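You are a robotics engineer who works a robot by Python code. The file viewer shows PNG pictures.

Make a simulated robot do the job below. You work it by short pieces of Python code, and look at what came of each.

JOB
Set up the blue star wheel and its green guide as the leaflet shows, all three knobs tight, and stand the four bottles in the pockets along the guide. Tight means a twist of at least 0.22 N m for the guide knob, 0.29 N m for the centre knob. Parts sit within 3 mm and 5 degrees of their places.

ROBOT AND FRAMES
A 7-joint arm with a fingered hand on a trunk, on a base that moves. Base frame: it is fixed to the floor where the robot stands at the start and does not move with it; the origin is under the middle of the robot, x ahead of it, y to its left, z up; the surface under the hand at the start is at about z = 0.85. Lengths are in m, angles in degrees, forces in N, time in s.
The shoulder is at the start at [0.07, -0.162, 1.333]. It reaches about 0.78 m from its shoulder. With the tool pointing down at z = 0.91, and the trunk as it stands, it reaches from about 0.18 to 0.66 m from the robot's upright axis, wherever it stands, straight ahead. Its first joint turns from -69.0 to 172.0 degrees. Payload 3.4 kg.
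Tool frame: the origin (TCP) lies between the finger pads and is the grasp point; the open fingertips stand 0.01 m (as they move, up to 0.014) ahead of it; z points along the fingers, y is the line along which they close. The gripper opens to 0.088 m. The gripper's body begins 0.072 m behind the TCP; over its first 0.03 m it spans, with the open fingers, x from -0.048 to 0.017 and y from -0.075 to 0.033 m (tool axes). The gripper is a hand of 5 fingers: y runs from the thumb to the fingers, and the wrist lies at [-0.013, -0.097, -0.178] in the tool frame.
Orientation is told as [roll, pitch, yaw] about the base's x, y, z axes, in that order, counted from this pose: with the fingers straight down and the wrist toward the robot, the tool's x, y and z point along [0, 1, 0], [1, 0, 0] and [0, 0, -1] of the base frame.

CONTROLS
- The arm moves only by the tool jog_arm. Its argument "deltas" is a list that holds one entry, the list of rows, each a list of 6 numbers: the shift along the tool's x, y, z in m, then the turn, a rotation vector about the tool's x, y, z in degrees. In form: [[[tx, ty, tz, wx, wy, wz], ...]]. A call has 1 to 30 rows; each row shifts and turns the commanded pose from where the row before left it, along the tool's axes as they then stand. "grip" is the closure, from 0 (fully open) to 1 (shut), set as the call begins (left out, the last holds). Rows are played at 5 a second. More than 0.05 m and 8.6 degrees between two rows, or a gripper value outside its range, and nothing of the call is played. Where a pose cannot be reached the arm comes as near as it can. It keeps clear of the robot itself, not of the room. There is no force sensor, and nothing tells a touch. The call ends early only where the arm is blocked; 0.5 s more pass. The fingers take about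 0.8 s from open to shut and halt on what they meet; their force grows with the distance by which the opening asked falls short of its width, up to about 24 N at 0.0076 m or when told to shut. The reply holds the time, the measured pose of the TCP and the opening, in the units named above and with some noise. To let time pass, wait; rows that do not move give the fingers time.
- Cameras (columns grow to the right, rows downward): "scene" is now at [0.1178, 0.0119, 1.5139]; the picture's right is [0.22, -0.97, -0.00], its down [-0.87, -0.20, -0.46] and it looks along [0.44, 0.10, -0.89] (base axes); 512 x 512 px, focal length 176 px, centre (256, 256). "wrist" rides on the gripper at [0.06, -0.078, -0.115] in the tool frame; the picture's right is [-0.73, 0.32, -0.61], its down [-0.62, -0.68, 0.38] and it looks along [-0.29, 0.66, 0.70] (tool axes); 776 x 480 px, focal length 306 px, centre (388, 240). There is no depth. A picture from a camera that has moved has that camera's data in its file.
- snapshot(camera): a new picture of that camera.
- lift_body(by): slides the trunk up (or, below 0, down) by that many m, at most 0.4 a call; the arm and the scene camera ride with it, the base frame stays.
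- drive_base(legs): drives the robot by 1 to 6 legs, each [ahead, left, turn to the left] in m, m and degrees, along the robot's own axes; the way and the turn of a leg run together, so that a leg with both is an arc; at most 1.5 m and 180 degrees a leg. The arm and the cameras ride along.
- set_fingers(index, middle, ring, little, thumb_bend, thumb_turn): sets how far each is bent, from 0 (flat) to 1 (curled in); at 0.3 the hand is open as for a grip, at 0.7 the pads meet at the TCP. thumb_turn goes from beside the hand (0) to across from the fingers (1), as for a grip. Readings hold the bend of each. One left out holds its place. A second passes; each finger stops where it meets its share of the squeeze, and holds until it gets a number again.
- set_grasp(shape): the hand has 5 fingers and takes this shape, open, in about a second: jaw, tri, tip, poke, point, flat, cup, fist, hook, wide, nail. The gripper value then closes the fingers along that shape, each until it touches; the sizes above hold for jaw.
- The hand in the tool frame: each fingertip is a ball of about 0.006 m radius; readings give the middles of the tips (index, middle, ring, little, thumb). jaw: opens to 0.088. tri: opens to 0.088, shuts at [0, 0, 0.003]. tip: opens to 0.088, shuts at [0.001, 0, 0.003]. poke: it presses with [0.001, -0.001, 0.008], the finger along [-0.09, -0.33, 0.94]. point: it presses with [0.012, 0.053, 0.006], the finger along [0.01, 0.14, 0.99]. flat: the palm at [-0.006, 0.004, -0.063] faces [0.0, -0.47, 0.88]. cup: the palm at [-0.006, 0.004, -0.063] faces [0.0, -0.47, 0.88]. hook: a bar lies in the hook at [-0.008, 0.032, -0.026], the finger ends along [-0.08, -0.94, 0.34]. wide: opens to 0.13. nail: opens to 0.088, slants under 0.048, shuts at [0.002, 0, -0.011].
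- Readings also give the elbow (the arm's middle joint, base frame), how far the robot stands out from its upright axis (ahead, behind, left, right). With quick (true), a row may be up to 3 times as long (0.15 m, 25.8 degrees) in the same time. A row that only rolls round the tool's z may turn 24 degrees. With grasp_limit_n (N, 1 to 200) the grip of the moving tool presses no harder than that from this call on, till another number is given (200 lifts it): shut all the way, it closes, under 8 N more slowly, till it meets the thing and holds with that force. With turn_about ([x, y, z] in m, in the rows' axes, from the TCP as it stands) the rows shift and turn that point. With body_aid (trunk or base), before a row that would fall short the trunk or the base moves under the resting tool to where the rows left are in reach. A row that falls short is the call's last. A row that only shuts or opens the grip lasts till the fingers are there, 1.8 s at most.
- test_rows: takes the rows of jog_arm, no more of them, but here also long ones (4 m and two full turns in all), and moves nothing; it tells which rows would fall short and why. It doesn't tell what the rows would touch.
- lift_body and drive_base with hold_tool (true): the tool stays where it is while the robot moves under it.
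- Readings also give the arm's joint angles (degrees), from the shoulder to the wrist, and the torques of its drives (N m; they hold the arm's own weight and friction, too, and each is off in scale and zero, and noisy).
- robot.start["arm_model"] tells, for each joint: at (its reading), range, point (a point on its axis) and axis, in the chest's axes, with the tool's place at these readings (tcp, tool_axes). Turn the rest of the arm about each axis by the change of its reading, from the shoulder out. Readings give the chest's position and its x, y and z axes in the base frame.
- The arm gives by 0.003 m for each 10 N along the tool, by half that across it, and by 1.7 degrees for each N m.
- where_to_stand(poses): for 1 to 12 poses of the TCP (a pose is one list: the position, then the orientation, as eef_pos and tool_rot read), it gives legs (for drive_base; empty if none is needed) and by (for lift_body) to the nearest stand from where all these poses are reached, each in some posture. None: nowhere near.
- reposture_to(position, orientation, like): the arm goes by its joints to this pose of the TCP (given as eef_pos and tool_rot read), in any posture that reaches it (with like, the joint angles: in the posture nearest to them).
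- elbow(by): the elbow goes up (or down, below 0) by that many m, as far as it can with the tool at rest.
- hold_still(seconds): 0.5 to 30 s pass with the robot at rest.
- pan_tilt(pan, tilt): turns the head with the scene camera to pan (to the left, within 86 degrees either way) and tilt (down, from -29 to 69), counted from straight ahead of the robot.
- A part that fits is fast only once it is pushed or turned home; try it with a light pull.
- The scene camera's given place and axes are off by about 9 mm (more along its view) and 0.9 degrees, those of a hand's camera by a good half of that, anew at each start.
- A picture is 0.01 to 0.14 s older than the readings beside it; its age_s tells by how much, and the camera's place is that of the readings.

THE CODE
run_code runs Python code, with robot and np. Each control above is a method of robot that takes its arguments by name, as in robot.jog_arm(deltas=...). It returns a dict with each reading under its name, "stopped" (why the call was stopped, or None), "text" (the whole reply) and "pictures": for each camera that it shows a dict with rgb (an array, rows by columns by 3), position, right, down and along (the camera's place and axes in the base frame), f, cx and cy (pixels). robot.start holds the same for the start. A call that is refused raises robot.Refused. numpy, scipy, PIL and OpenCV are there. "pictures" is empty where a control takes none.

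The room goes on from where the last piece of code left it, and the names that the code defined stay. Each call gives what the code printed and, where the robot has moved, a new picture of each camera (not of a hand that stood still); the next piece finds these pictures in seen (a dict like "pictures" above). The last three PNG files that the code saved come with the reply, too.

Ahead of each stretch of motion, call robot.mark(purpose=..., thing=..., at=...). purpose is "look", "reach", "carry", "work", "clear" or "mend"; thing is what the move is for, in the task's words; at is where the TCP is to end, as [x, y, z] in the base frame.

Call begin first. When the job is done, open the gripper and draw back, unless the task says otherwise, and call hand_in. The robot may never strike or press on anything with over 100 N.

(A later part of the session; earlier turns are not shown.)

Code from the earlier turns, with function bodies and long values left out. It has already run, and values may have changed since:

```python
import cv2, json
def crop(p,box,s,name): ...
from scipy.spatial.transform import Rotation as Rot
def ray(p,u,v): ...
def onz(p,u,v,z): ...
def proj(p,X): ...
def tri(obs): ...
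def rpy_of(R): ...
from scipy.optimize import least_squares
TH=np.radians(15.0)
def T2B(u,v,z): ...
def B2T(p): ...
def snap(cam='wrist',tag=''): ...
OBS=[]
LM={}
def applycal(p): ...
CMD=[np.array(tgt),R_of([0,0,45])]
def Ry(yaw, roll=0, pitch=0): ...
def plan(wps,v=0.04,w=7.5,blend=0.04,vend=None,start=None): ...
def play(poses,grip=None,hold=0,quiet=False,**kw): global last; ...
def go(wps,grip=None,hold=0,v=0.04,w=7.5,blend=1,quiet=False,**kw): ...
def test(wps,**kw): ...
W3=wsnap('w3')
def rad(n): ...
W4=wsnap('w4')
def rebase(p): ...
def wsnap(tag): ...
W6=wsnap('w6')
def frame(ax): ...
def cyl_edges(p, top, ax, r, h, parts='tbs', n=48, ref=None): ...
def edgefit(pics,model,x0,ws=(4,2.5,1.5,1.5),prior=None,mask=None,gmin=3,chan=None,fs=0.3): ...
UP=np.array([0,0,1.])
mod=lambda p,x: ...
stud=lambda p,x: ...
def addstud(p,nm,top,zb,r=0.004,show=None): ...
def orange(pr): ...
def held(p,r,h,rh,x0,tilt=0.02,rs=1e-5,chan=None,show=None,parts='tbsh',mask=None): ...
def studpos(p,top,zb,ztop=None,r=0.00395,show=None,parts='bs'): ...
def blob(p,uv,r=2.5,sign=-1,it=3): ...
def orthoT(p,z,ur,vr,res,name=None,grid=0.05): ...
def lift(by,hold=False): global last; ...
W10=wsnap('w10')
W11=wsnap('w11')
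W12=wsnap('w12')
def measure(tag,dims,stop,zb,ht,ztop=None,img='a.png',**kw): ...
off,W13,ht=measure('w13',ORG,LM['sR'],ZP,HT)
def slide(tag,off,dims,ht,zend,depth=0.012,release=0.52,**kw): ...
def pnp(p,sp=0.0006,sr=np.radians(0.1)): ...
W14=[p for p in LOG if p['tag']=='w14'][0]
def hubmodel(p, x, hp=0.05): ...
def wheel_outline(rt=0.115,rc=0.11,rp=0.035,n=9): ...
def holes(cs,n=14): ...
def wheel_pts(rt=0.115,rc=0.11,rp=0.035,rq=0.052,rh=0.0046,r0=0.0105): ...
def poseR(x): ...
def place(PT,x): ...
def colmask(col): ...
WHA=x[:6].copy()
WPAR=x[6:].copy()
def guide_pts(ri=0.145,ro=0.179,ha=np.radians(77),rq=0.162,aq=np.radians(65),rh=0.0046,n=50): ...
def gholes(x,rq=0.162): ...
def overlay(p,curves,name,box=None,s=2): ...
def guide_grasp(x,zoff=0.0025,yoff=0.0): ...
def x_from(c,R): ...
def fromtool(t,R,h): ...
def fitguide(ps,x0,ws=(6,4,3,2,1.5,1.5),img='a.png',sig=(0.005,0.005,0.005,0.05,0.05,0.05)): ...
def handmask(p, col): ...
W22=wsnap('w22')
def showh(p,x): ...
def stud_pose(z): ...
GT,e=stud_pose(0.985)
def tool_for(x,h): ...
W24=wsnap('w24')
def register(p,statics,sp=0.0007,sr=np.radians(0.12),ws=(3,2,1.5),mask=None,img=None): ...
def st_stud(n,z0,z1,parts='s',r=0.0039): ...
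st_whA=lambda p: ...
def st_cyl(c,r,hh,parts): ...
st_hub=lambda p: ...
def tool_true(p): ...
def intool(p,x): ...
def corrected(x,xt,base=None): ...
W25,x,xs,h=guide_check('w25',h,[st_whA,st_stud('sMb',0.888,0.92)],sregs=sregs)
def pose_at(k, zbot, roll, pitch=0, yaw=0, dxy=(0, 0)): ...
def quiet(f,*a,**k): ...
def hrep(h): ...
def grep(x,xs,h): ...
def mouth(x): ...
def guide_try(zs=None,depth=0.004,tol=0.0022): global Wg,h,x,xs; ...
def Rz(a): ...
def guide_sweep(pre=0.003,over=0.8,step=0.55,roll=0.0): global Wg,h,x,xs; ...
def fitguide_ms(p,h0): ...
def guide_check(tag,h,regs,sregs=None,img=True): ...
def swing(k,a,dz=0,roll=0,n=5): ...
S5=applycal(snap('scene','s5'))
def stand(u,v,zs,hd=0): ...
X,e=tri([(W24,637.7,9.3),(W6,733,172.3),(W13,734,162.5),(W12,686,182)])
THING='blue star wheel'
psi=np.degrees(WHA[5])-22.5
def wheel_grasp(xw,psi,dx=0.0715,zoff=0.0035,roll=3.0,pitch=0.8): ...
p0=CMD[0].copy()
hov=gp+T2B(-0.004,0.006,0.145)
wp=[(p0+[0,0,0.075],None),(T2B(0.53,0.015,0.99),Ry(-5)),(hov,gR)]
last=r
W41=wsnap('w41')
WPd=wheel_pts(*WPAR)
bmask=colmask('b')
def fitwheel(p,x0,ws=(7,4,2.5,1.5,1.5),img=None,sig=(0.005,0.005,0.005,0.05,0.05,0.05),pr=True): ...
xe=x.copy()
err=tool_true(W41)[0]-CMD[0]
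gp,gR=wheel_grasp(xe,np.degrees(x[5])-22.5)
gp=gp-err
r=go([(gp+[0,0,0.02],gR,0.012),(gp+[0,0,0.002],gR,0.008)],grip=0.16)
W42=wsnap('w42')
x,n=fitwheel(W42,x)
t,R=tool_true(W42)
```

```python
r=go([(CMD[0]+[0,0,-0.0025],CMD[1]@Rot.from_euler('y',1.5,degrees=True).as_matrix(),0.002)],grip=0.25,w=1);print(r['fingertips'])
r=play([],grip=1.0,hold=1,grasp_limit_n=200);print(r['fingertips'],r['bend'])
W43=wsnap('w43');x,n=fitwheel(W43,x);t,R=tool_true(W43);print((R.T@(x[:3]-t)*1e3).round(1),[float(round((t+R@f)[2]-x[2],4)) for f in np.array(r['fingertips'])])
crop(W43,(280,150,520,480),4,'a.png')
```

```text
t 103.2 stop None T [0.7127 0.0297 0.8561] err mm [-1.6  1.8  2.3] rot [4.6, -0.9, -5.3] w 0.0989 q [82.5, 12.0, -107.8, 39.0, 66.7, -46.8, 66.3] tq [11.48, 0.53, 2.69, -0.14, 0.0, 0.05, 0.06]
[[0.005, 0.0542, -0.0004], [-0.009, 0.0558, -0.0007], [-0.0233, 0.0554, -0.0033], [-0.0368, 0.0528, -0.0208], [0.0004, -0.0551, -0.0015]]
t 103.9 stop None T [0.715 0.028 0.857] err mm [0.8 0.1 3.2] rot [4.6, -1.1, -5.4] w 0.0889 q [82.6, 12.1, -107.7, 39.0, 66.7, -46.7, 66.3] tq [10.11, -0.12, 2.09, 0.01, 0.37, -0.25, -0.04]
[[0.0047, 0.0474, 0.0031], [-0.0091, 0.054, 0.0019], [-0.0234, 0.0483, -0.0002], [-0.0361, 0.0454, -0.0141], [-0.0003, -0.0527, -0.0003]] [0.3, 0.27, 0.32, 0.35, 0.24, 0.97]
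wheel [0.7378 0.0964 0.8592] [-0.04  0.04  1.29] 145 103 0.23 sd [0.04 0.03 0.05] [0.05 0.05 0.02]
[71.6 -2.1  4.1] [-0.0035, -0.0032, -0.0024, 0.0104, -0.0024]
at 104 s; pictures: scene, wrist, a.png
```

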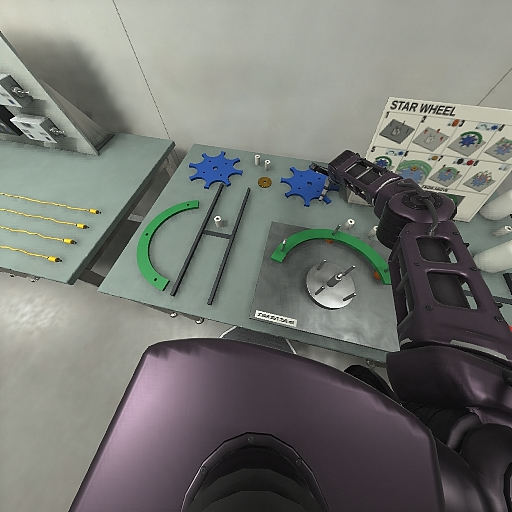

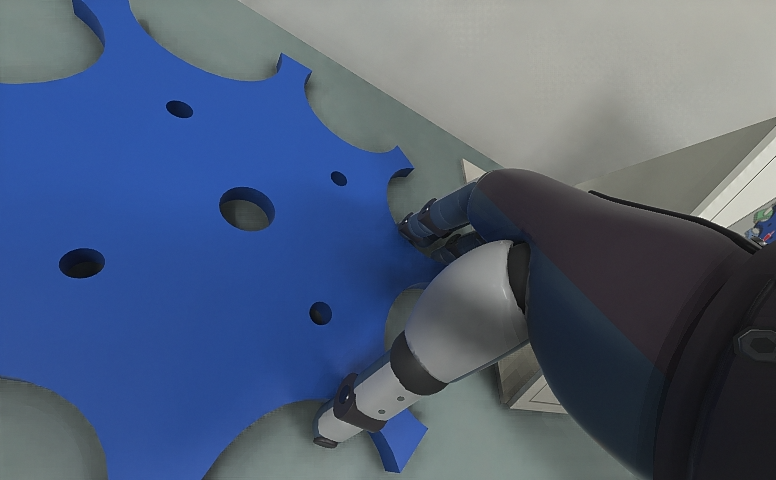

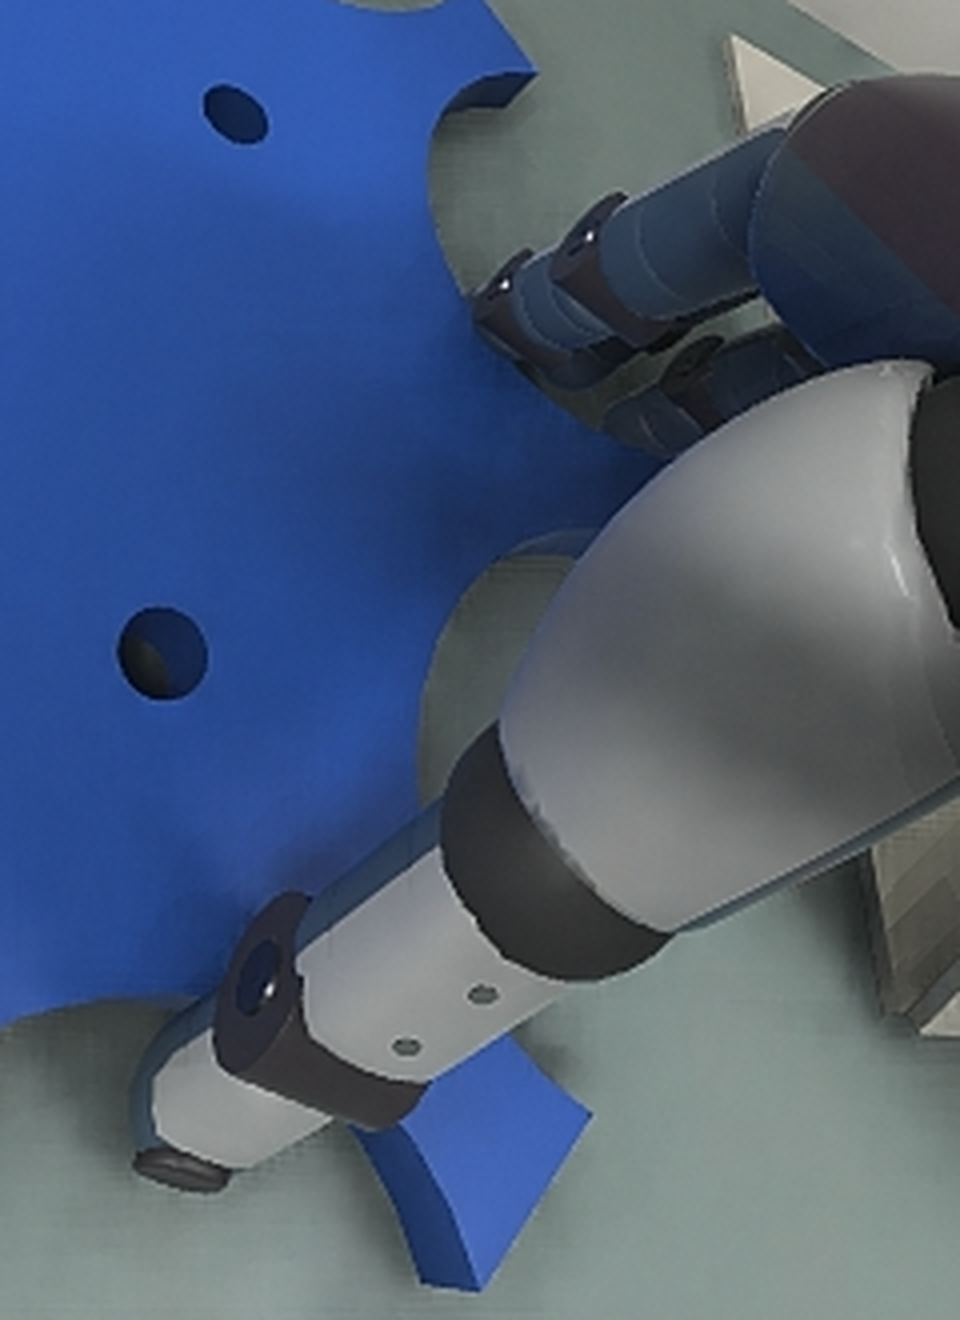

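```python
r=go([(CMD[0]+[0,0,0.002],None,0.001)],grip=1.0,hold=3);print(r['fingertips'],r['bend'])
def wrep(tag,x):
    p=wsnap(tag);x,n=fitwheel(p,x);t,R=tool_true(p);h=intool(p,x)
    print('in tool',(h[0]*1e3).round(1),'tips below top',[float(round((poseR(x[3:6]).T@(t+R@f-x[:3]))[2]*1e3,1)) for f in np.array(last['fingertips'])]);return p,x,h
W44,x,h=wrep('w44',x)
```

```text
t 105.6 stop None T [0.7134 0.0278 0.8597] err mm [-0.8 -0.1  3.9] rot [4.7, -0.9, -5.3] w 0.0839 q [82.8, 12.3, -107.5, 39.3, 67.0, -47.1, 66.0] tq [10.81, -0.16, 2.31, -0.07, 0.18, -0.02, -0.02]
[[0.0041, 0.046, 0.0033], [-0.0096, 0.0469, 0.003], [-0.0219, 0.0515, 0.0001], [-0.0355, 0.0415, -0.0138], [0.0006, -0.0481, 0.0016]] [0.33, 0.33, 0.29, 0.38, 0.3, 0.97]
wheel [0.7381 0.0964 0.859 ] [-0.06 -0.07  2.24] 145 111 0.2 sd [0.04 0.04 0.05] [0.05 0.04 0.02]
in tool [72.5 -0.6  6.4] tips below top [-1.8, -2.6, -0.7, 11.9, -1.6]
at 106 s; pictures: scene, wrist
```

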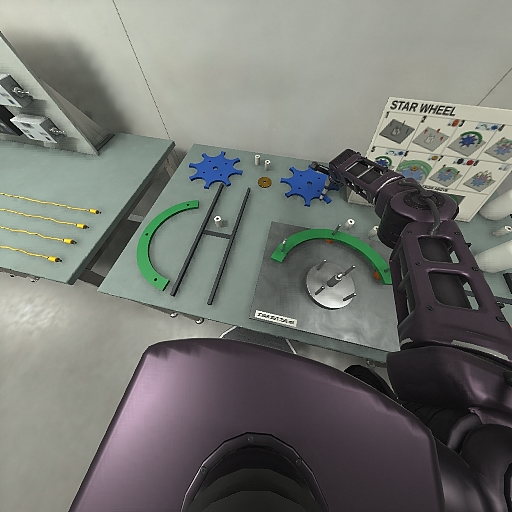

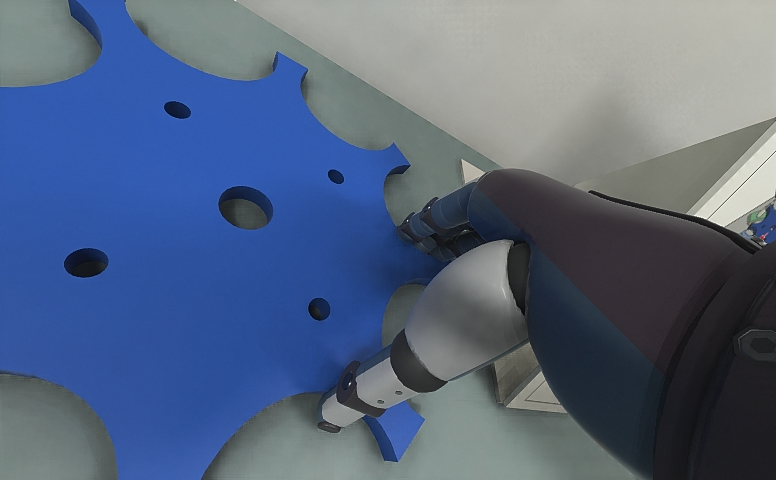

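```python
robot.mark(purpose='carry',thing=THING,at=list(wheel_grasp(np.r_[GT[:2],0.893],68.5)[0]))
r=go([(CMD[0]+[0,0,0.006],None,0.0015),(CMD[0]+[0,0,0.014],None,0.003)],hold=1);print(r['fingertips'],r['bend'])
def fitwheel_ms(p,cands):
    best=None
    for x0 in cands:
        x,n=fitwheel(p,x0,ws=(10,7,4,2.5,1.5,1.5),pr=False)
        if best is None or n>best[1]:best=(x,n)
    return best
def tilted(h,a,piv=np.array([-0.005,0,0.])):
    D=Rot.from_euler('y',-a,degrees=True).as_matrix();return piv+D@(h[0]-piv),D@h[1]
def wrep(tag,h,x=None,img=None):
    p=wsnap(tag);t,R=tool_true(p)
    x,n=fitwheel_ms(p,[fromtool(t,R,tilted(h,a)) for a in(0,3,6,-3)]+([x] if x is not None else []));x,n=fitwheel(p,x,ws=(2,1.5),img=img);h=intool(p,x)
    print('in tool',(h[0]*1e3).round(1),'normal',np.degrees(h[1][:2,2]).round(2),'tips over top',[float(round((poseR(x[3:6]).T@(t+R@f-x[:3]))[2]*1e3,1)) for f in np.array(last['fingertips'])]);return p,x,h
W45,x,h=wrep('w45',h,x)
```

```text
t 108.1 stop None T [0.7137 0.0293 0.8709] err mm [-0.5  1.4  1.1] rot [4.6, -0.5, -5.2] w 0.0122 q [84.2, 13.3, -107.1, 41.9, 66.9, -48.8, 66.6] tq [14.14, 0.06, 3.28, -1.02, -0.26, 0.4, -0.02]
[[0.0063, 0.0085, 0.0017], [-0.0088, 0.0085, 0.0002], [-0.0228, 0.0371, 0.0006], [-0.0359, 0.0113, -0.01], [0.0012, 0.0038, -0.0039]] [0.7, 0.7, 0.42, 0.67, 0.81, 1.0]
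wheel [0.7402 0.0943 0.8562] [4.28 3.64 2.41] 20 16 0.1 sd [0.18 0.21 0.4 ] [0.17 0.18 0.16]
in tool [69.2  2.8 20.1] normal [1.82 5.4 ] tips over top [16.9, 17.9, 19.8, 27.5, 21.9]
at 108 s; pictures: scene, wrist
```

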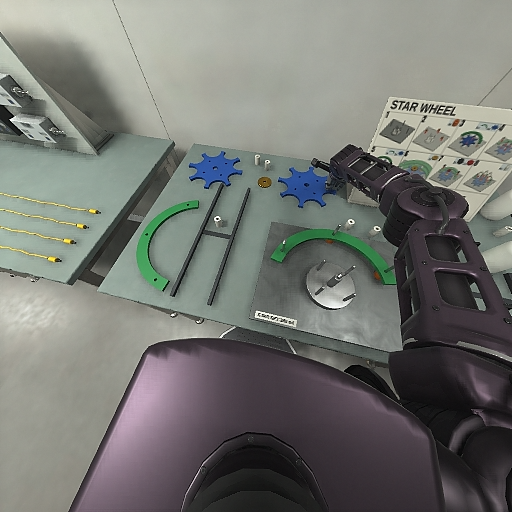

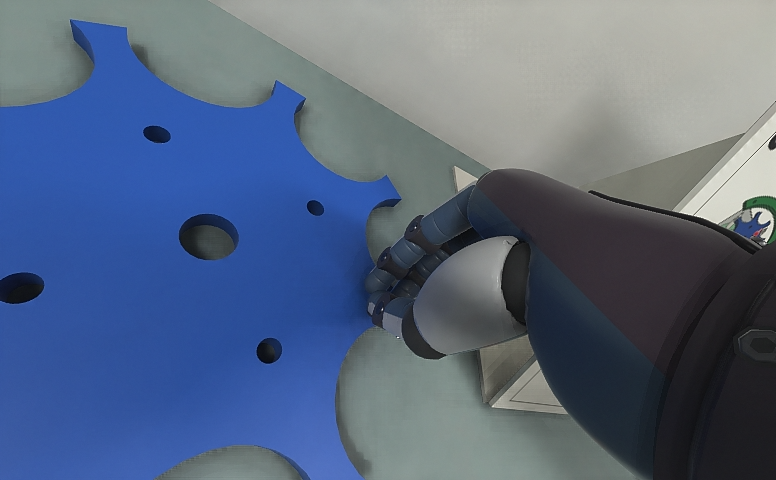

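```python
def wheel_from_holes(p,uvc,uvh,z):
    c=onz(p,*uvc,z);a=B2T(onz(p,*uvh,z)-c);an=np.arctan2(a[1],a[0])-np.pi/4;an=(an+np.pi/4)%(np.pi/2)-np.pi/4
    return np.r_[c,0,0,an]
ZW=0.8595
x,n=fitwheel(W45,wheel_from_holes(W45,(209,237),(157,134),ZW));WHA2=x.copy()
def onx(p,u,v,xt):
    t,R=tool_true(p);o=R.T@(p['position']-t);d=R.T@ray(p,u,v);return o+d*(xt-o[0])/d[0]
for p,ip,tipi in((W44,(349,380),4),(W3,(355,366),4),(W22,(367,348),4)):
    j=onx(p,*ip,0.008);f=np.array(p['fingertips'][tipi]);print('thumb',j.round(4),f,'outward slant',np.degrees(np.arctan2(-(f[1]-j[1]),f[2]-j[2])).round(0))
for p,ip in((W44,(406,221)),(W3,(401,224)),(W4,(385.7,247))):
    j=onx(p,*ip,0.013);f=np.array(p['fingertips'][0]);print('index',j.round(4),f,'outward slant',np.degrees(np.arctan2((f[1]-j[1]),f[2]-j[2])).round(0))
```

```text
wheel [0.7256 0.1063 0.8593] [-0.02 -0.1  -4.51] 131 101 0.28 sd [0.05 0.04 0.09] [0.06 0.07 0.03]
thumb [ 0.008  -0.0425 -0.0138] [ 0.0006 -0.0481  0.0016] outward slant 20.0
thumb [ 0.008  -0.0375 -0.0138] [-0.0001 -0.0352  0.0031] outward slant -8.0
thumb [ 0.008  -0.0311 -0.0171] [ 0.0007 -0.0206  0.0023] outward slant -28.0
index [ 0.013   0.0376 -0.0132] [0.0041 0.046  0.0033] outward slant 27.0
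index [ 0.013   0.0381 -0.0089] [0.0067 0.0336 0.0042] outward slant -19.0
index [ 0.013   0.0236 -0.0037] [0.0065 0.0144 0.0033] outward slant -53.0
at 108 s; pictures: none, as the robot has not moved
```

```python
psi=np.degrees(x[5])-22.5
R=Ry(psi);gp=x[:3]-R[:,1]*0.0435
robot.mark(purpose='mend',thing=THING,at=list(gp))
r=go([(CMD[0]+[0,0,0.03],None),(gp+[0,0,0.045],R)],v=0.025,grip=0.35)
r=robot.set_grasp(shape='tip');last=r;print(r['fingertips'],r['bend'],r['grip_width'])
r=go([(gp+[0,0,0.02],R)],v=0.015,grip=0.15,hold=1);print(r['fingertips'],r['bend'])
W46,x,h=wrep('w46',intool(W45,x),x)
```

```text
t 110.3 stop None T [0.6863 0.1271 0.9063] err mm [-0.6  1.   2. ] rot [0.0, 0.1, -12.0] w 0.0862 q [88.7, -0.1, -108.9, 41.2, 66.1, -65.4, 79.5] tq [14.45, 0.48, 2.9, -0.62, -0.44, 0.24, -0.02]
[[0.0002, 0.049, 0.0024], [-0.0077, -0.0031, -0.0348], [-0.0204, -0.0054, -0.0442], [-0.031, -0.0077, -0.0465], [0.0, -0.0502, 0.0008]] [0.32, 0.9, 0.93, 0.92, 0.29, 0.97] 0.0813
t 112.6 stop None T [0.6862 0.1268 0.8816] err mm [-0.7  0.7  2.3] rot [0.0, 0.1, -11.9] w 0.0737 q [85.6, -1.2, -109.1, 38.3, 64.6, -63.2, 79.6] tq [14.1, 0.34, 2.65, -0.62, -0.46, 0.18, 0.05]
[[-0.0003, 0.0431, 0.003], [-0.0066, -0.0034, -0.0391], [-0.0205, -0.0061, -0.0468], [-0.0308, -0.0065, -0.0519], [-0.0004, -0.0443, 0.0034]] [0.36, 0.93, 0.95, 0.96, 0.36, 0.98]
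wheel [0.7255 0.1063 0.8594] [-0.11  0.11 -4.64] 132 124 0.11 sd [0.06 0.04 0.06] [0.05 0.04 0.03]
in tool [-1.  45.  21.4] normal [ 0.17 -0.06] tips over top [18.4, 60.6, 68.2, 73.3, 18.1]
at 113 s; pictures: scene, wrist
```

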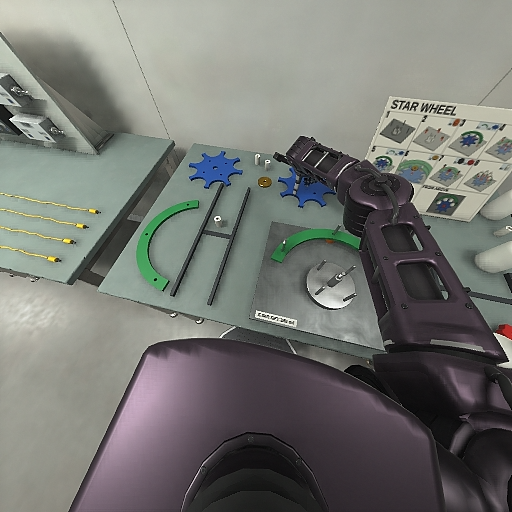

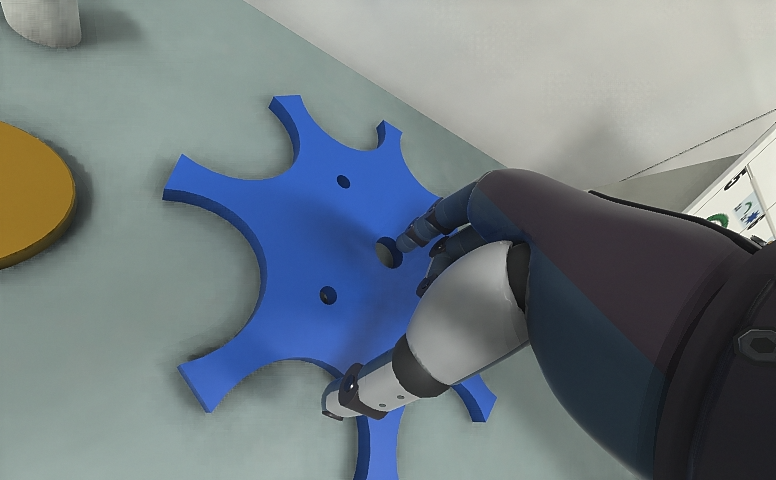

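```python
p0=CMD[0]+CMD[1]@[-0.0007,0.002,0]
r=go([(p0-[0,0,0.008],None,0.006),(p0-[0,0,0.0215],None,0.005)],grip=0.2);print(r['fingertips'])
W47,x,h=wrep('w47',h,x)
r=play([],grip=0.39,hold=3);print(r['fingertips'],r['bend'])
W48,x,h=wrep('w48',h,x)
crop(W48,(300,180,500,440),4,'a.png')
```

```text
t 114.1 stop None T [0.6877 0.1263 0.8594] err mm [-0.6  1.8  1.6] rot [0.0, 0.1, -11.9] w 0.0701 q [81.8, -2.7, -105.5, 33.3, 60.7, -61.7, 77.3] tq [13.77, -0.64, 2.55, -0.85, -0.4, 0.27, -0.02]
[[0.0004, 0.0427, 0.0027], [-0.0073, -0.0025, -0.0407], [-0.0205, -0.0061, -0.0468], [-0.0308, -0.0065, -0.0519], [0.0006, -0.0416, 0.0034]]
wheel [0.7253 0.1068 0.8592] [-0.14  0.08 -4.68] 131 111 0.19 sd [0.06 0.03 0.05] [0.04 0.03 0.03]
in tool [ 0.  42.7  0.1] normal [ 0.15 -0.05] tips over top [-2.6, 40.8, 46.9, 51.9, -3.2]
t 115.2 stop None T [0.6887 0.1257 0.8596] err mm [0.4 1.2 1.8] rot [0.1, 0.0, -11.9] w 0.0585 q [81.8, -2.7, -105.5, 33.3, 60.7, -61.7, 77.4] tq [13.29, -0.39, 2.59, -0.5, -0.23, 0.11, -0.03]
[[0.0004, 0.0349, 0.0024], [-0.0072, -0.003, -0.0432], [-0.0208, -0.0051, -0.0493], [-0.0299, -0.0063, -0.0539], [-0.001, -0.0347, 0.0018]] [0.44, 0.95, 0.97, 0.98, 0.43, 1.0]
wheel [0.726  0.1066 0.8593] [-0.1   0.1  -4.55] 125 111 0.17 sd [0.05 0.03 0.05] [0.04 0.03 0.03]
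in tool [ 0.1 42.6  0.4] normal [0.2  0.08] tips over top [-2.1, 43.5, 49.5, 54.1, -1.6]
at 115 s; pictures: scene, wrist, a.png
```

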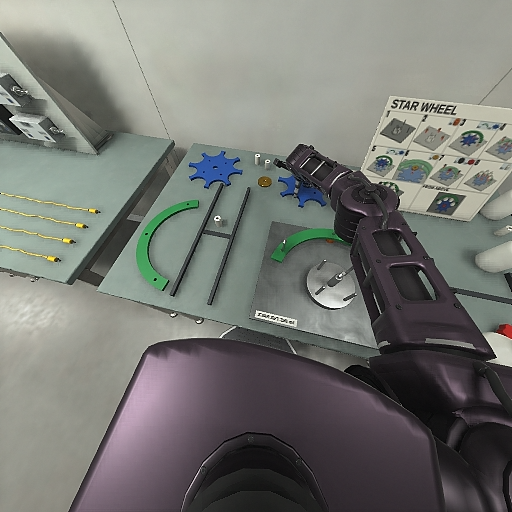

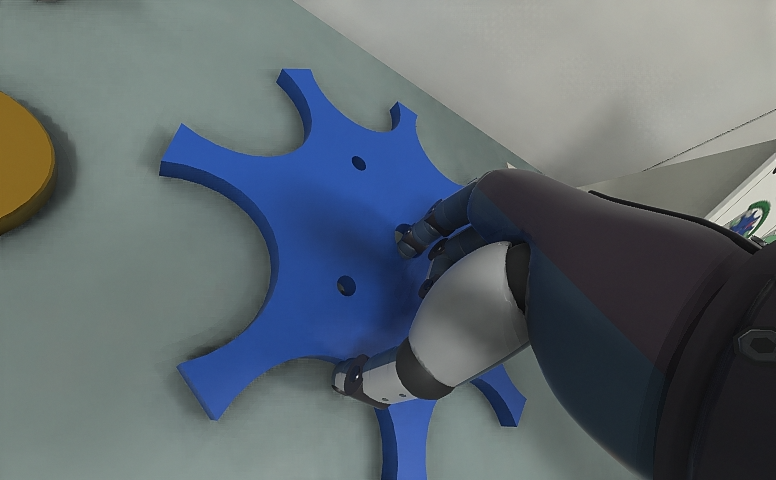

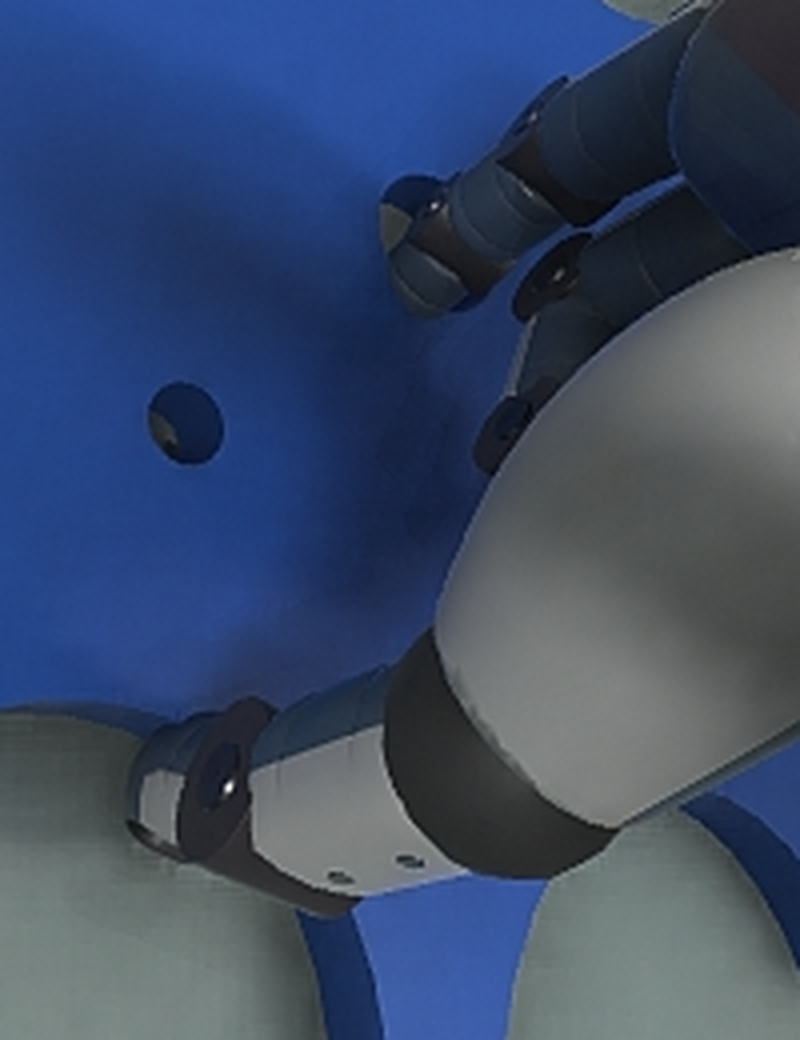

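```python
robot.mark(purpose='carry',thing=THING,at=list(T2B(0.30,-0.035,0.97)))
r=go([(CMD[0]+[0,0,0.004],None,0.002),(CMD[0]+[0,0,0.016],None,0.004)],hold=1);print(r['fingertips'],r['bend'])
W49,x,h=wrep('w49',h,x)
```

```text
t 117.0 stop None T [0.6873 0.1249 0.8741] err mm [-1.   0.3  0.3] rot [0.1, 0.3, -11.8] w 0.058 q [82.0, -0.9, -99.6, 36.7, 56.2, -65.2, 76.9] tq [15.73, 0.05, 3.13, -0.09, -0.65, 0.3, -0.01]
[[0.0004, 0.0349, 0.0024], [-0.0077, -0.0021, -0.0486], [-0.0207, -0.0037, -0.0556], [-0.0311, -0.0055, -0.0591], [-0.001, -0.0347, 0.0018]] [0.43, 1.0, 1.0, 1.0, 0.44, 1.0]
wheel [0.7256 0.1067 0.8725] [ 0.12  1.27 -4.14] 123 103 0.16 sd [0.06 0.03 0.05] [0.04 0.03 0.03]
in tool [ 0.4 42.5  1.1] normal [0.55 0.89] tips over top [-1.4, 48.9, 55.8, 59.2, -1.9]
at 117 s; pictures: scene, wrist
```

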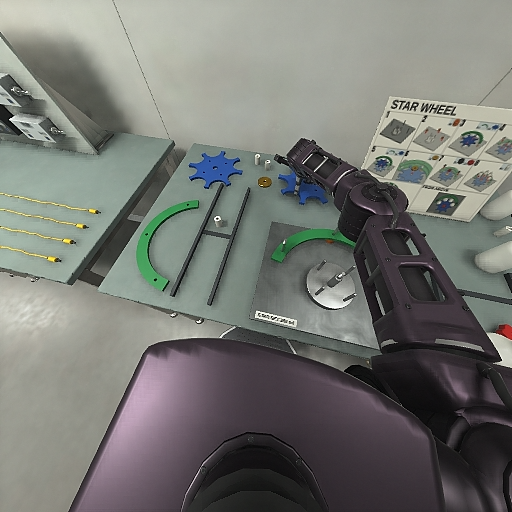

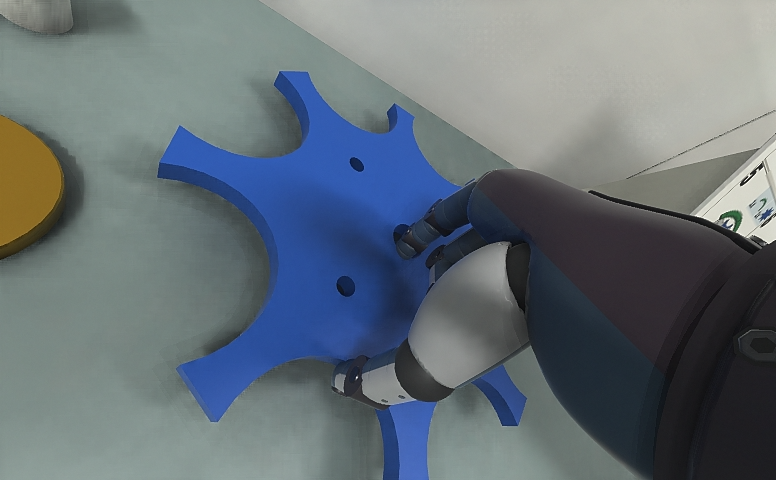

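```python
for k in range(2):
    r=robot.hold_still(seconds=1.5);last=r;print(r['grip_width'],r['fingertips'][0],r['fingertips'][4])
    Wg,x,h=wrep('wg',h,x)
```

```text
0.058 [0.0004, 0.0349, 0.0024] [-0.001, -0.0347, 0.0018]
wheel [0.7257 0.1066 0.8726] [ 0.19  1.17 -4.17] 126 109 0.2 sd [0.05 0.03 0.05] [0.04 0.03 0.03]
in tool [ 0.4 42.5  1.1] normal [0.45 0.89] tips over top [-1.4, 49.0, 55.8, 59.2, -1.9]
0.0578 [0.0002, 0.0332, 0.0037] [0.0005, -0.0367, 0.0023]
wheel [0.7251 0.106  0.8725] [ 0.56  1.1  -5.27] 125 110 0.2 sd [0.06 0.04 0.06] [0.05 0.03 0.03]
in tool [-0.4 42.3  1.3] normal [0.09 1.  ] tips over top [-2.6, 49.1, 56.0, 59.5, -2.4]
at 120 s; pictures: scene, wrist
```

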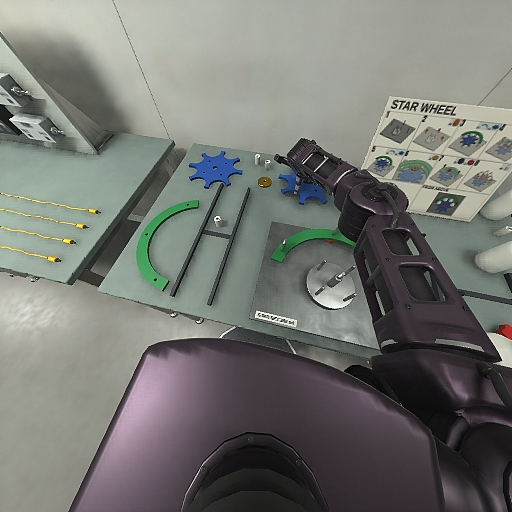

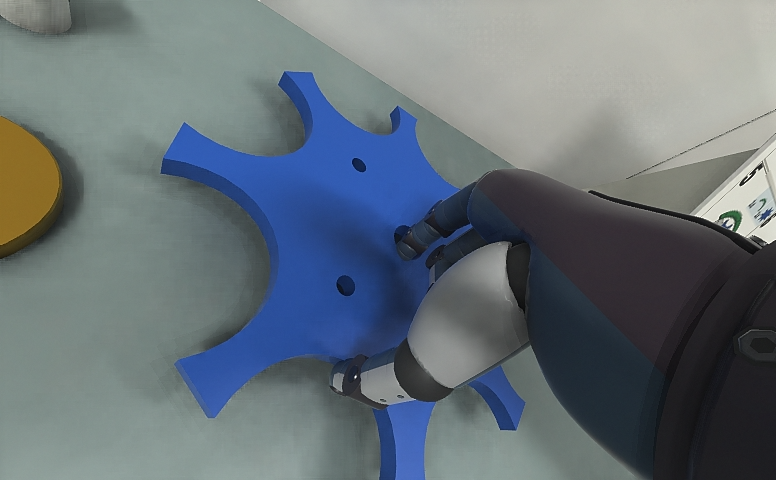

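```python
HC=GT[:2].copy()
def zline(p,uv,xy):
    s=least_squares(lambda z:proj(p,np.r_[xy,z[0]])-uv,[0.95],x_scale=1e-3);return round(s.x[0],4),s.fun.round(1)
def pinxy(k,an=GT[5]): a=an+TH+np.pi/4+k*np.pi/2;return HC+0.0519*np.array([np.cos(a),np.sin(a)])
for o in OBS:
    if o[1] in('hc','pFL','pNL','pNR','pFR'):
        xy=HC if o[1]=='hc' else pinxy(['pFL','pNL','pNR','pFR'].index(o[1]));print(o[0]['tag'],o[1],zline(o[0],o[2:4],xy))
xh,i=edgefit([W12,W13,W14],lambda p,x:hubmodel(p,np.r_[HC,x[0],x[1],x[2],0.0519,0.0099],0.045),np.r_[0.016,0.8825,0.0655],ws=(3,2,1.5,1.5));print(np.degrees(xh[0]),xh[1:],i['med'])
ZHC=0.962;ZPIN=0.9425
def wheel_at(ztop,ang,off=(0,0)): return np.r_[HC+T2B(off[0],off[1],0)[:2],ztop,0,0,np.radians(ang)]
def carry_pose(h,ztop,ang,dy=-0.0042):
    xt=wheel_at(ztop,ang);tp,tR=tool_for(xt,h);xt[:2]+=tR[:2,1]*dy;return xt,tool_for(xt,h)
ANG=90.96-10
xt,(tp,tR)=carry_pose(h,ZHC+0.022,ANG);print(B2T(tp),rpy_of(tR))
wp=[(CMD[0]+T2B(-0.01,0.0,0.045),None,0.02),(T2B(0.62,0.11,1.0),Ry(-20)),(T2B(0.45,0.04,1.005),Ry(20)),(np.r_[tp[:2],1.0],tR),(tp,tR,0.012)]
test(wp,v=0.03,w=5.5)
obst={'sM':LM['sM'],'sL':LM['sL'],'sR':LM['sR'],'hc':np.r_[HC,ZHC],'w4':LM['w4'],'w3':LM['w3']}
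for n,o in obst.items():
    m=[fromtool(p_,R_,h) for p_,R_ in plan(wp,0.03,5.5)];print(n,min([round(a[2]-0.01-o[2],3) for a in m if np.linalg.norm(a[:2]-o[:2])<0.135]+[1]),end='; ')
```

```text
w12 hc (np.float64(0.962), array([-1.3, -0.3]))
w13 hc (np.float64(0.9616), array([-1.6, -0.3]))
w12 pNR (np.float64(0.9422), array([-0.5,  0. ]))
w13 pNR (np.float64(0.9414), array([-1.1,  0.1]))
w12 pFR (np.float64(0.9418), array([-0.5, -0.3]))
w13 pFR (np.float64(0.9415), array([-0.8, -0.4]))
w15 pFR (np.float64(0.9417), array([-0.4, -0.2]))
w12 pFL (np.float64(0.9418), array([-0.4, -0.2]))
w13 pFL (np.float64(0.9419), array([-0.6, -0.2]))
w12 pNL (np.float64(0.9416), array([-0.8,  0. ]))
0.14527534822771151 [0.8829194  0.06471169] 0.6
[ 0.29831565 -0.03780604  0.98452785] [ 0.08745098 -0.99832895 74.44923663]
would fall short: row 20, 21, 22 (row 20: joint 4 at its end (1 is at the shoulder); short by 0.025 m and 5.0 degrees; the last pose is in reach with the trunk moved by -0.1 m; with body_aid the robot looks for a place from which the rows are in reach)
fingertips at the last pose, as now bent (base frame): [[0.306, 0.073, 0.983], [0.303, 0.036, 1.034], [0.316, 0.03, 1.04], [0.325, 0.026, 1.044], [0.286, 0.006, 0.982]]
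sM 0.05; sL 0.035; sR 1; hc 0.012; w4 0.108; w3 1;
at 120 s; pictures: scene, wrist
```

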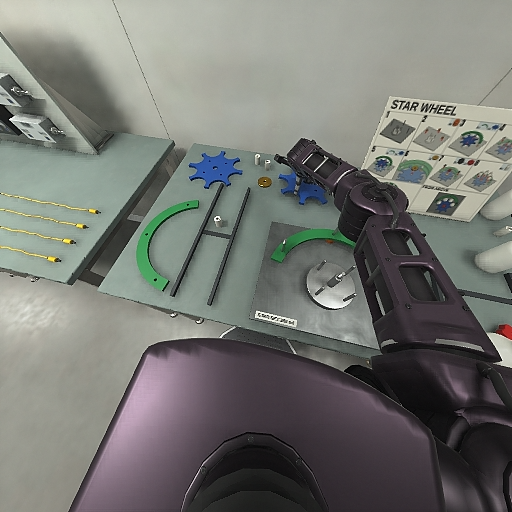

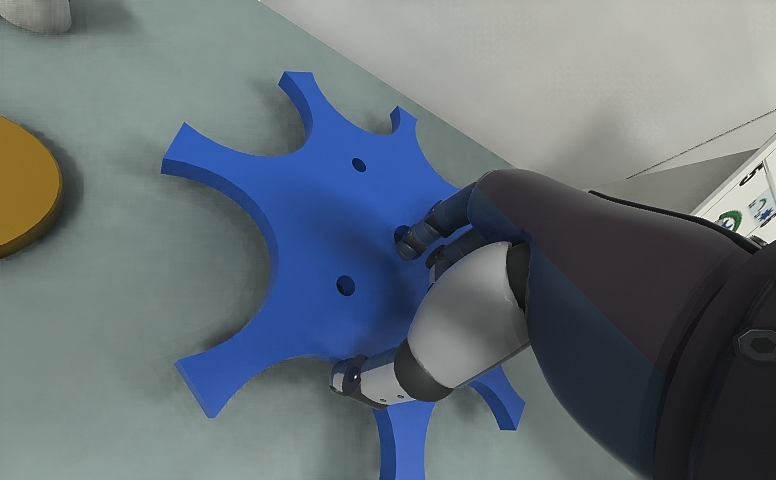

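```python
HC=T2B(0.3229,0.0022,0)[:2];ZHC=0.9618;ZPIN=0.9417;ZHUB=0.8829
ANG=90.96+10
xt,(tp,tR)=carry_pose(h,ZHC+0.022,ANG);print(B2T(tp),rpy_of(tR))
r=lift(0.125)
Wg,x,h=wrep('wg',h)
xt,(tp,tR)=carry_pose(h,ZHC+0.022,ANG)
wp=[(T2B(0.45,0.05,1.003),Ry(30)),(np.r_[tp[:2],1.0],tR),(tp,tR,0.012)]
test(wp,v=0.03,w=5.5)
```

```text
[ 0.31400001 -0.04341596  0.98432785] [ 0.08745098 -0.99832895 94.44923663]
t 122.0 stop None T [0.6878 0.1263 0.9988] err mm [-0.5  1.7  0. ] rot [0.1, 0.3, -11.8] w 0.0579 q [81.8, -0.9, -98.4, 36.5, 55.2, -65.7, 76.4] tq [15.72, 0.08, 3.29, 0.17, -0.66, 0.2, 0.06]
[-0.764, 0.176] [-0.0366, 0.1449, 1.2786] [0.735, 0.261, 0.261, 0.261]
wheel [0.7256 0.1064 0.9972] [-0.1   1.51 -4.79] 121 102 0.19 sd [0.06 0.04 0.05] [0.05 0.03 0.03]
in tool [-0.4 42.5  1.3] normal [0.85 1.08] tips over top [-2.2, 49.0, 55.7, 59.1, -2.7]
every row is in reach
fingertips at the last pose, as now bent (base frame): [[0.31, 0.074, 0.983], [0.321, 0.037, 1.034], [0.335, 0.036, 1.04], [0.345, 0.035, 1.044], [0.315, 0.003, 0.981]]
at 122 s; pictures: scene, wrist
```

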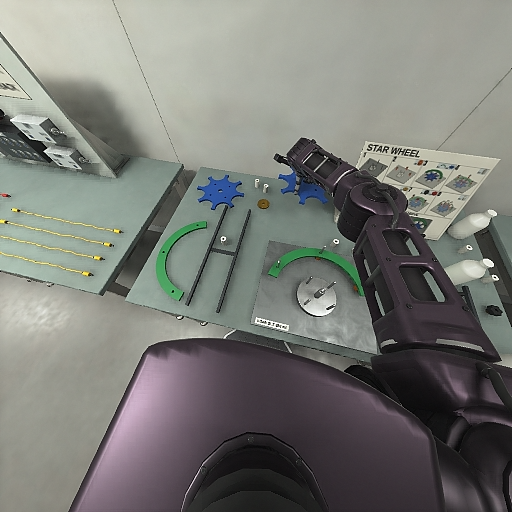

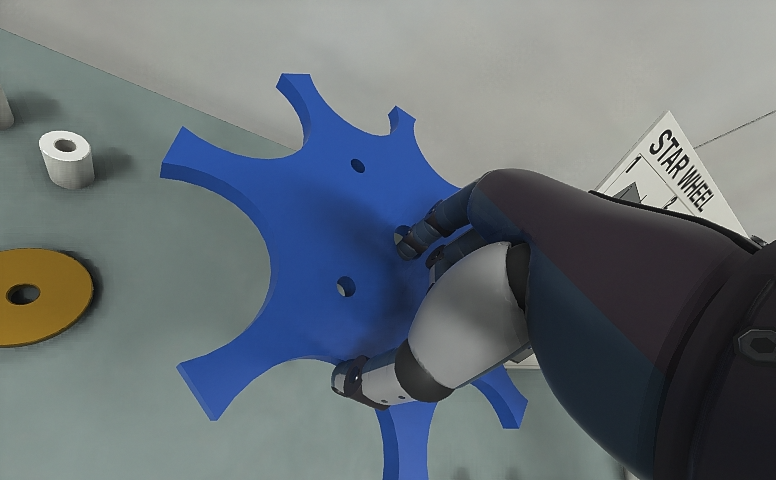

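```python
r=go(wp,v=0.03,w=5.5)
W50,x,h=wrep('w50',h,img='a.png')
S6=applycal(snap('scene','s6'))
```

```text
t 127.8 stop None T [ 0.3115 -0.0441  0.9856] err mm [-2.1 -0.6  1.3] rot [0.6, -1.1, 94.2] w 0.0562 q [97.9, 82.0, -126.1, 130.4, 100.4, -37.2, -45.5] tq [5.01, -0.75, 4.65, 1.91, 0.35, 0.56, 0.02]
wheel [ 0.3198 -0.0021  0.9839] [ -1.03  -0.18 101.46] 124 111 0.15 sd [0.03 0.05 0.05] [0.04 0.04 0.03]
in tool [ 0.2 42.   2.7] normal [1.   2.07] tips over top [-0.9, 49.5, 56.2, 59.5, -2.8]
at 128 s; pictures: scene, wrist, a.png
```

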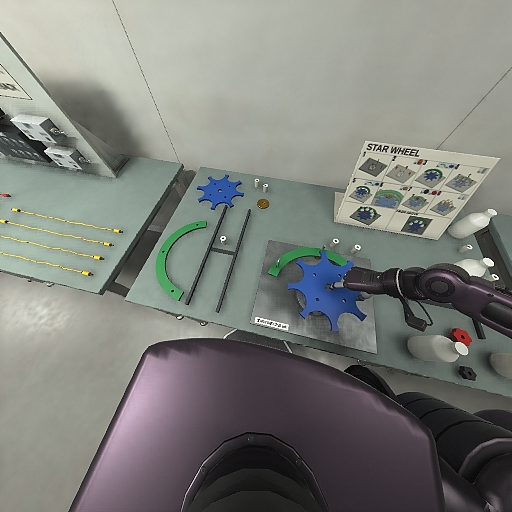

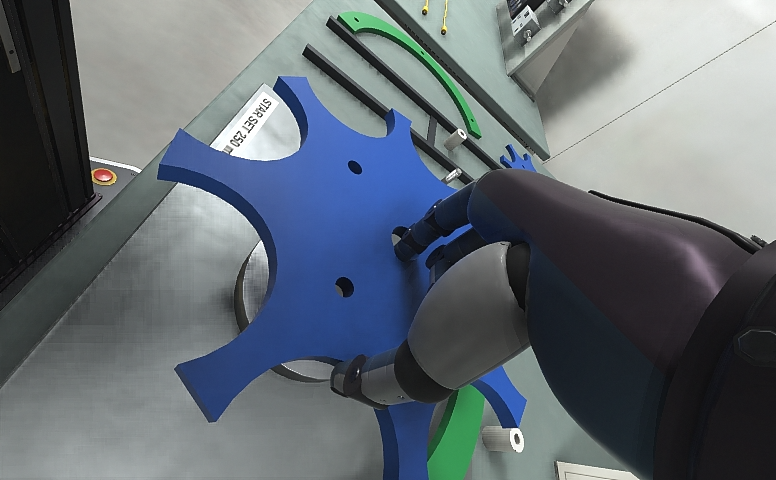

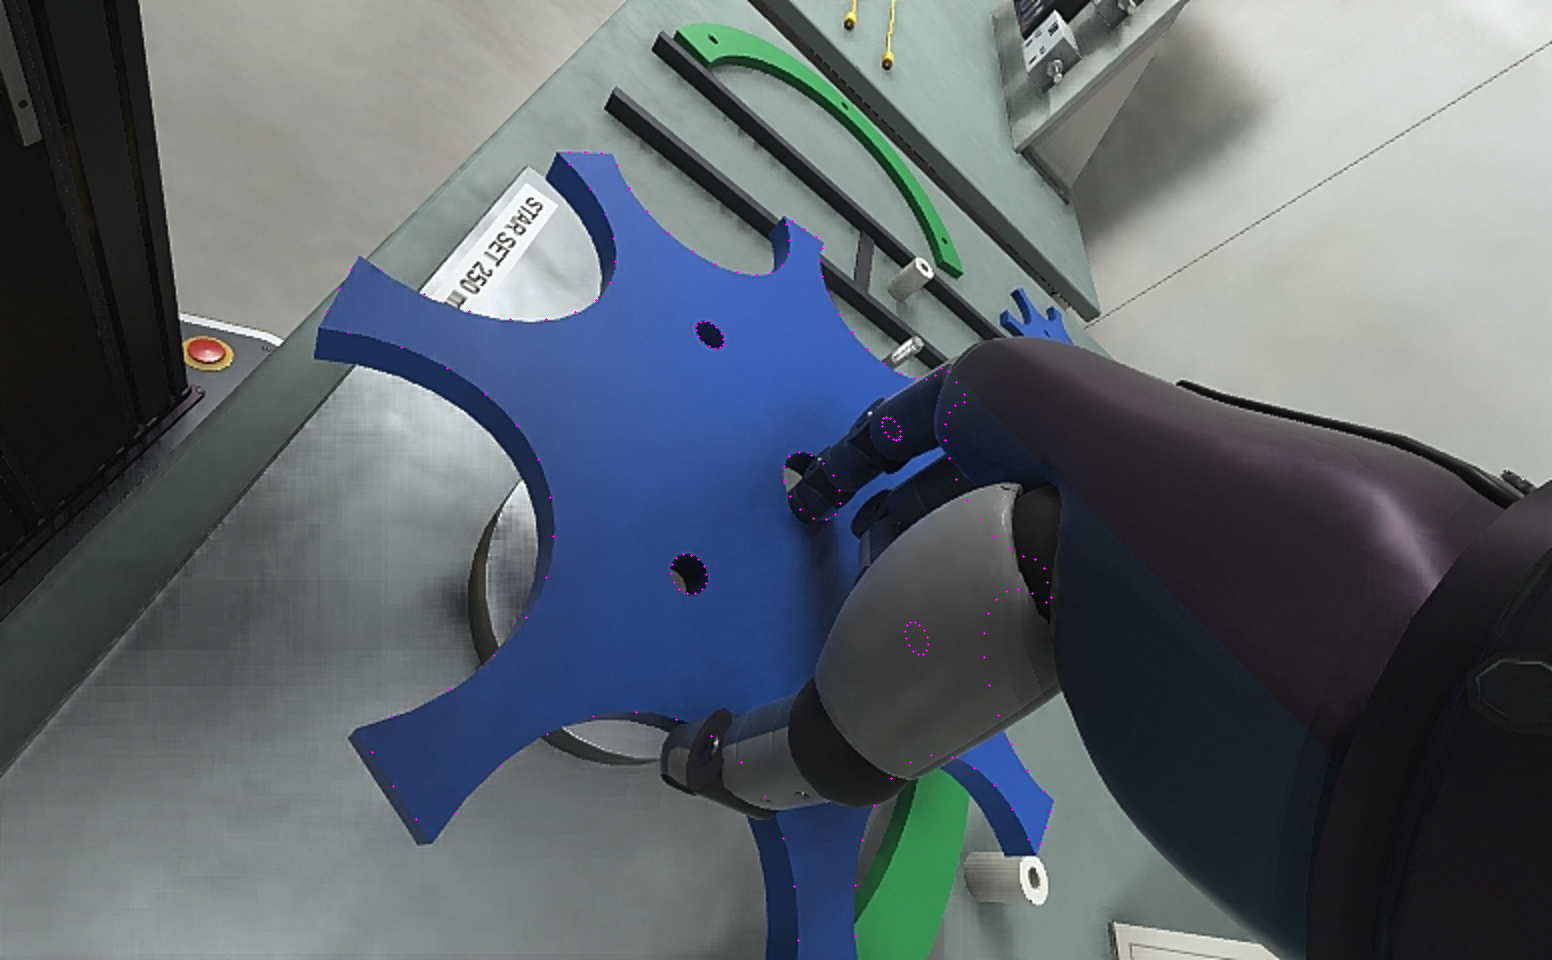

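```python
def notcol(*cols):
    ms=[colmask(c) for c in cols]
    def m(p,uv):
        ok=np.ones(len(uv),bool)
        for f in ms: ok&=~f(p,uv)
        return ok&~handzone(uv)
    return m
HZ=np.zeros((480,776),np.uint8);cv2.fillPoly(HZ,[np.array([(365,262),(400,208),(475,165),(540,163),(600,185),(776,230),(776,480),(630,480),(525,355),(450,400),(385,415),(325,405),(328,352),(395,330),(410,300)])],1)
def handzone(uv): return HZ[np.clip(uv[:,1].astype(int),0,479),np.clip(uv[:,0].astype(int),0,775)]>0
st_hub=lambda p:cyl_edges(p,np.r_[HC,ZHUB],UP,0.0652,0.01,'t',n=120)
def st_w(n): return lambda p:cyl_edges(p,LM[n],UP,0.0108,0.0345,'fbs',n=40)
register(W50,[st_hub,st_w('w5'),st_w('w1')],mask=notcol('b'),img='a.png')
x,n=fitwheel(W50,x,ws=(4,2,1.5));h=intool(W50,x)
xt,_=carry_pose(h,ZHC+0.001,np.degrees(x[5]));print(B2T(xt[:3]-x[:3])*1e3)
```

```text
w50 reg [ 0.27 -0.04 -0.57] [-0.12  0.03  0.04] 90 0.19
wheel [ 0.32   -0.0022  0.9832] [ -1.15  -0.14 101.49] 124 110 0.16 sd [0.03 0.05 0.05] [0.04 0.04 0.03]
[  2.09956608   0.26823679 -20.40088998]
at 128 s; pictures: a.png
```

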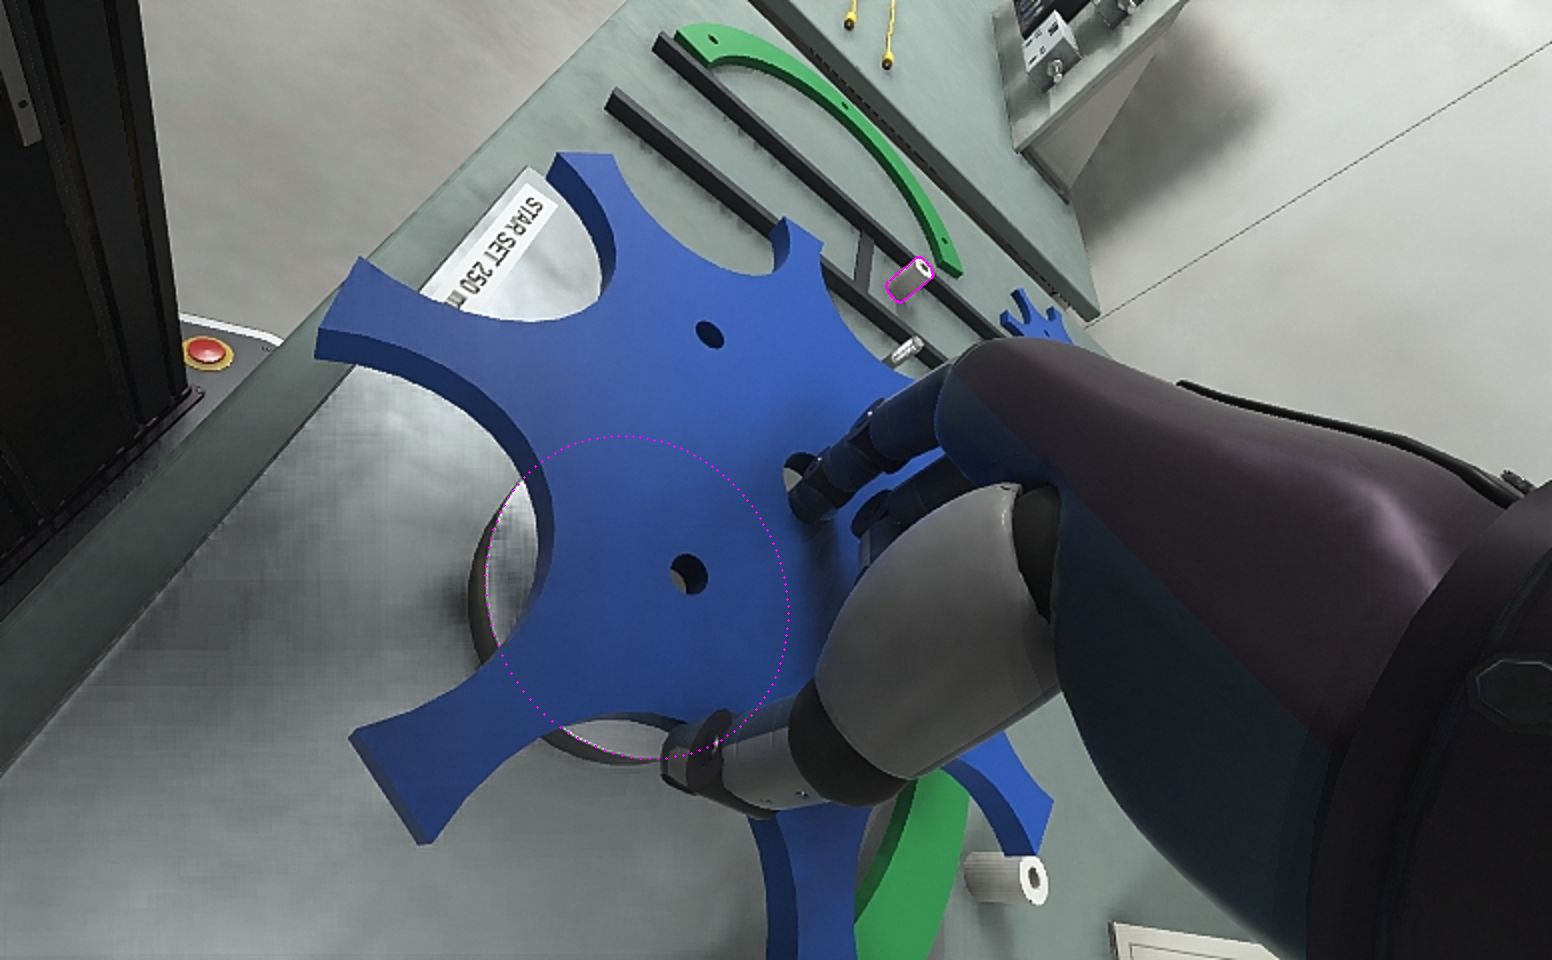

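```python
d=xt[:3]-x[:3]
r=go([(CMD[0]+np.r_[d[:2],-0.007],None,0.005),(CMD[0]+d,None,0.005)])
W51,x,h=wrep('w51',h)
print('centre - hub',B2T(x[:3]-np.r_[HC,ZHC])*1e3)
crop(W51,(360,200,460,290),10,'a.png')
```

```text
t 129.5 stop None T [ 0.3147 -0.0433  0.965 ] err mm [-1.  -0.1  1.1] rot [0.6, -1.1, 94.2] w 0.0574 q [94.4, 79.5, -127.1, 127.8, 99.8, -33.3, -47.2] tq [5.87, -0.04, 4.7, 2.22, 0.28, 0.53, 0.07]
wheel [ 0.3237 -0.0013  0.9629] [ -0.9    0.54 101.27] 123 112 0.16 sd [0.03 0.06 0.05] [0.04 0.04 0.03]
in tool [-0.1 42.6  2.8] normal [0.3  2.09] tips over top [-0.6, 49.7, 56.5, 59.9, -3.3]
centre - hub [ 0.84063859 -3.45965141  1.06089383]
at 130 s; pictures: scene, wrist, a.png
```

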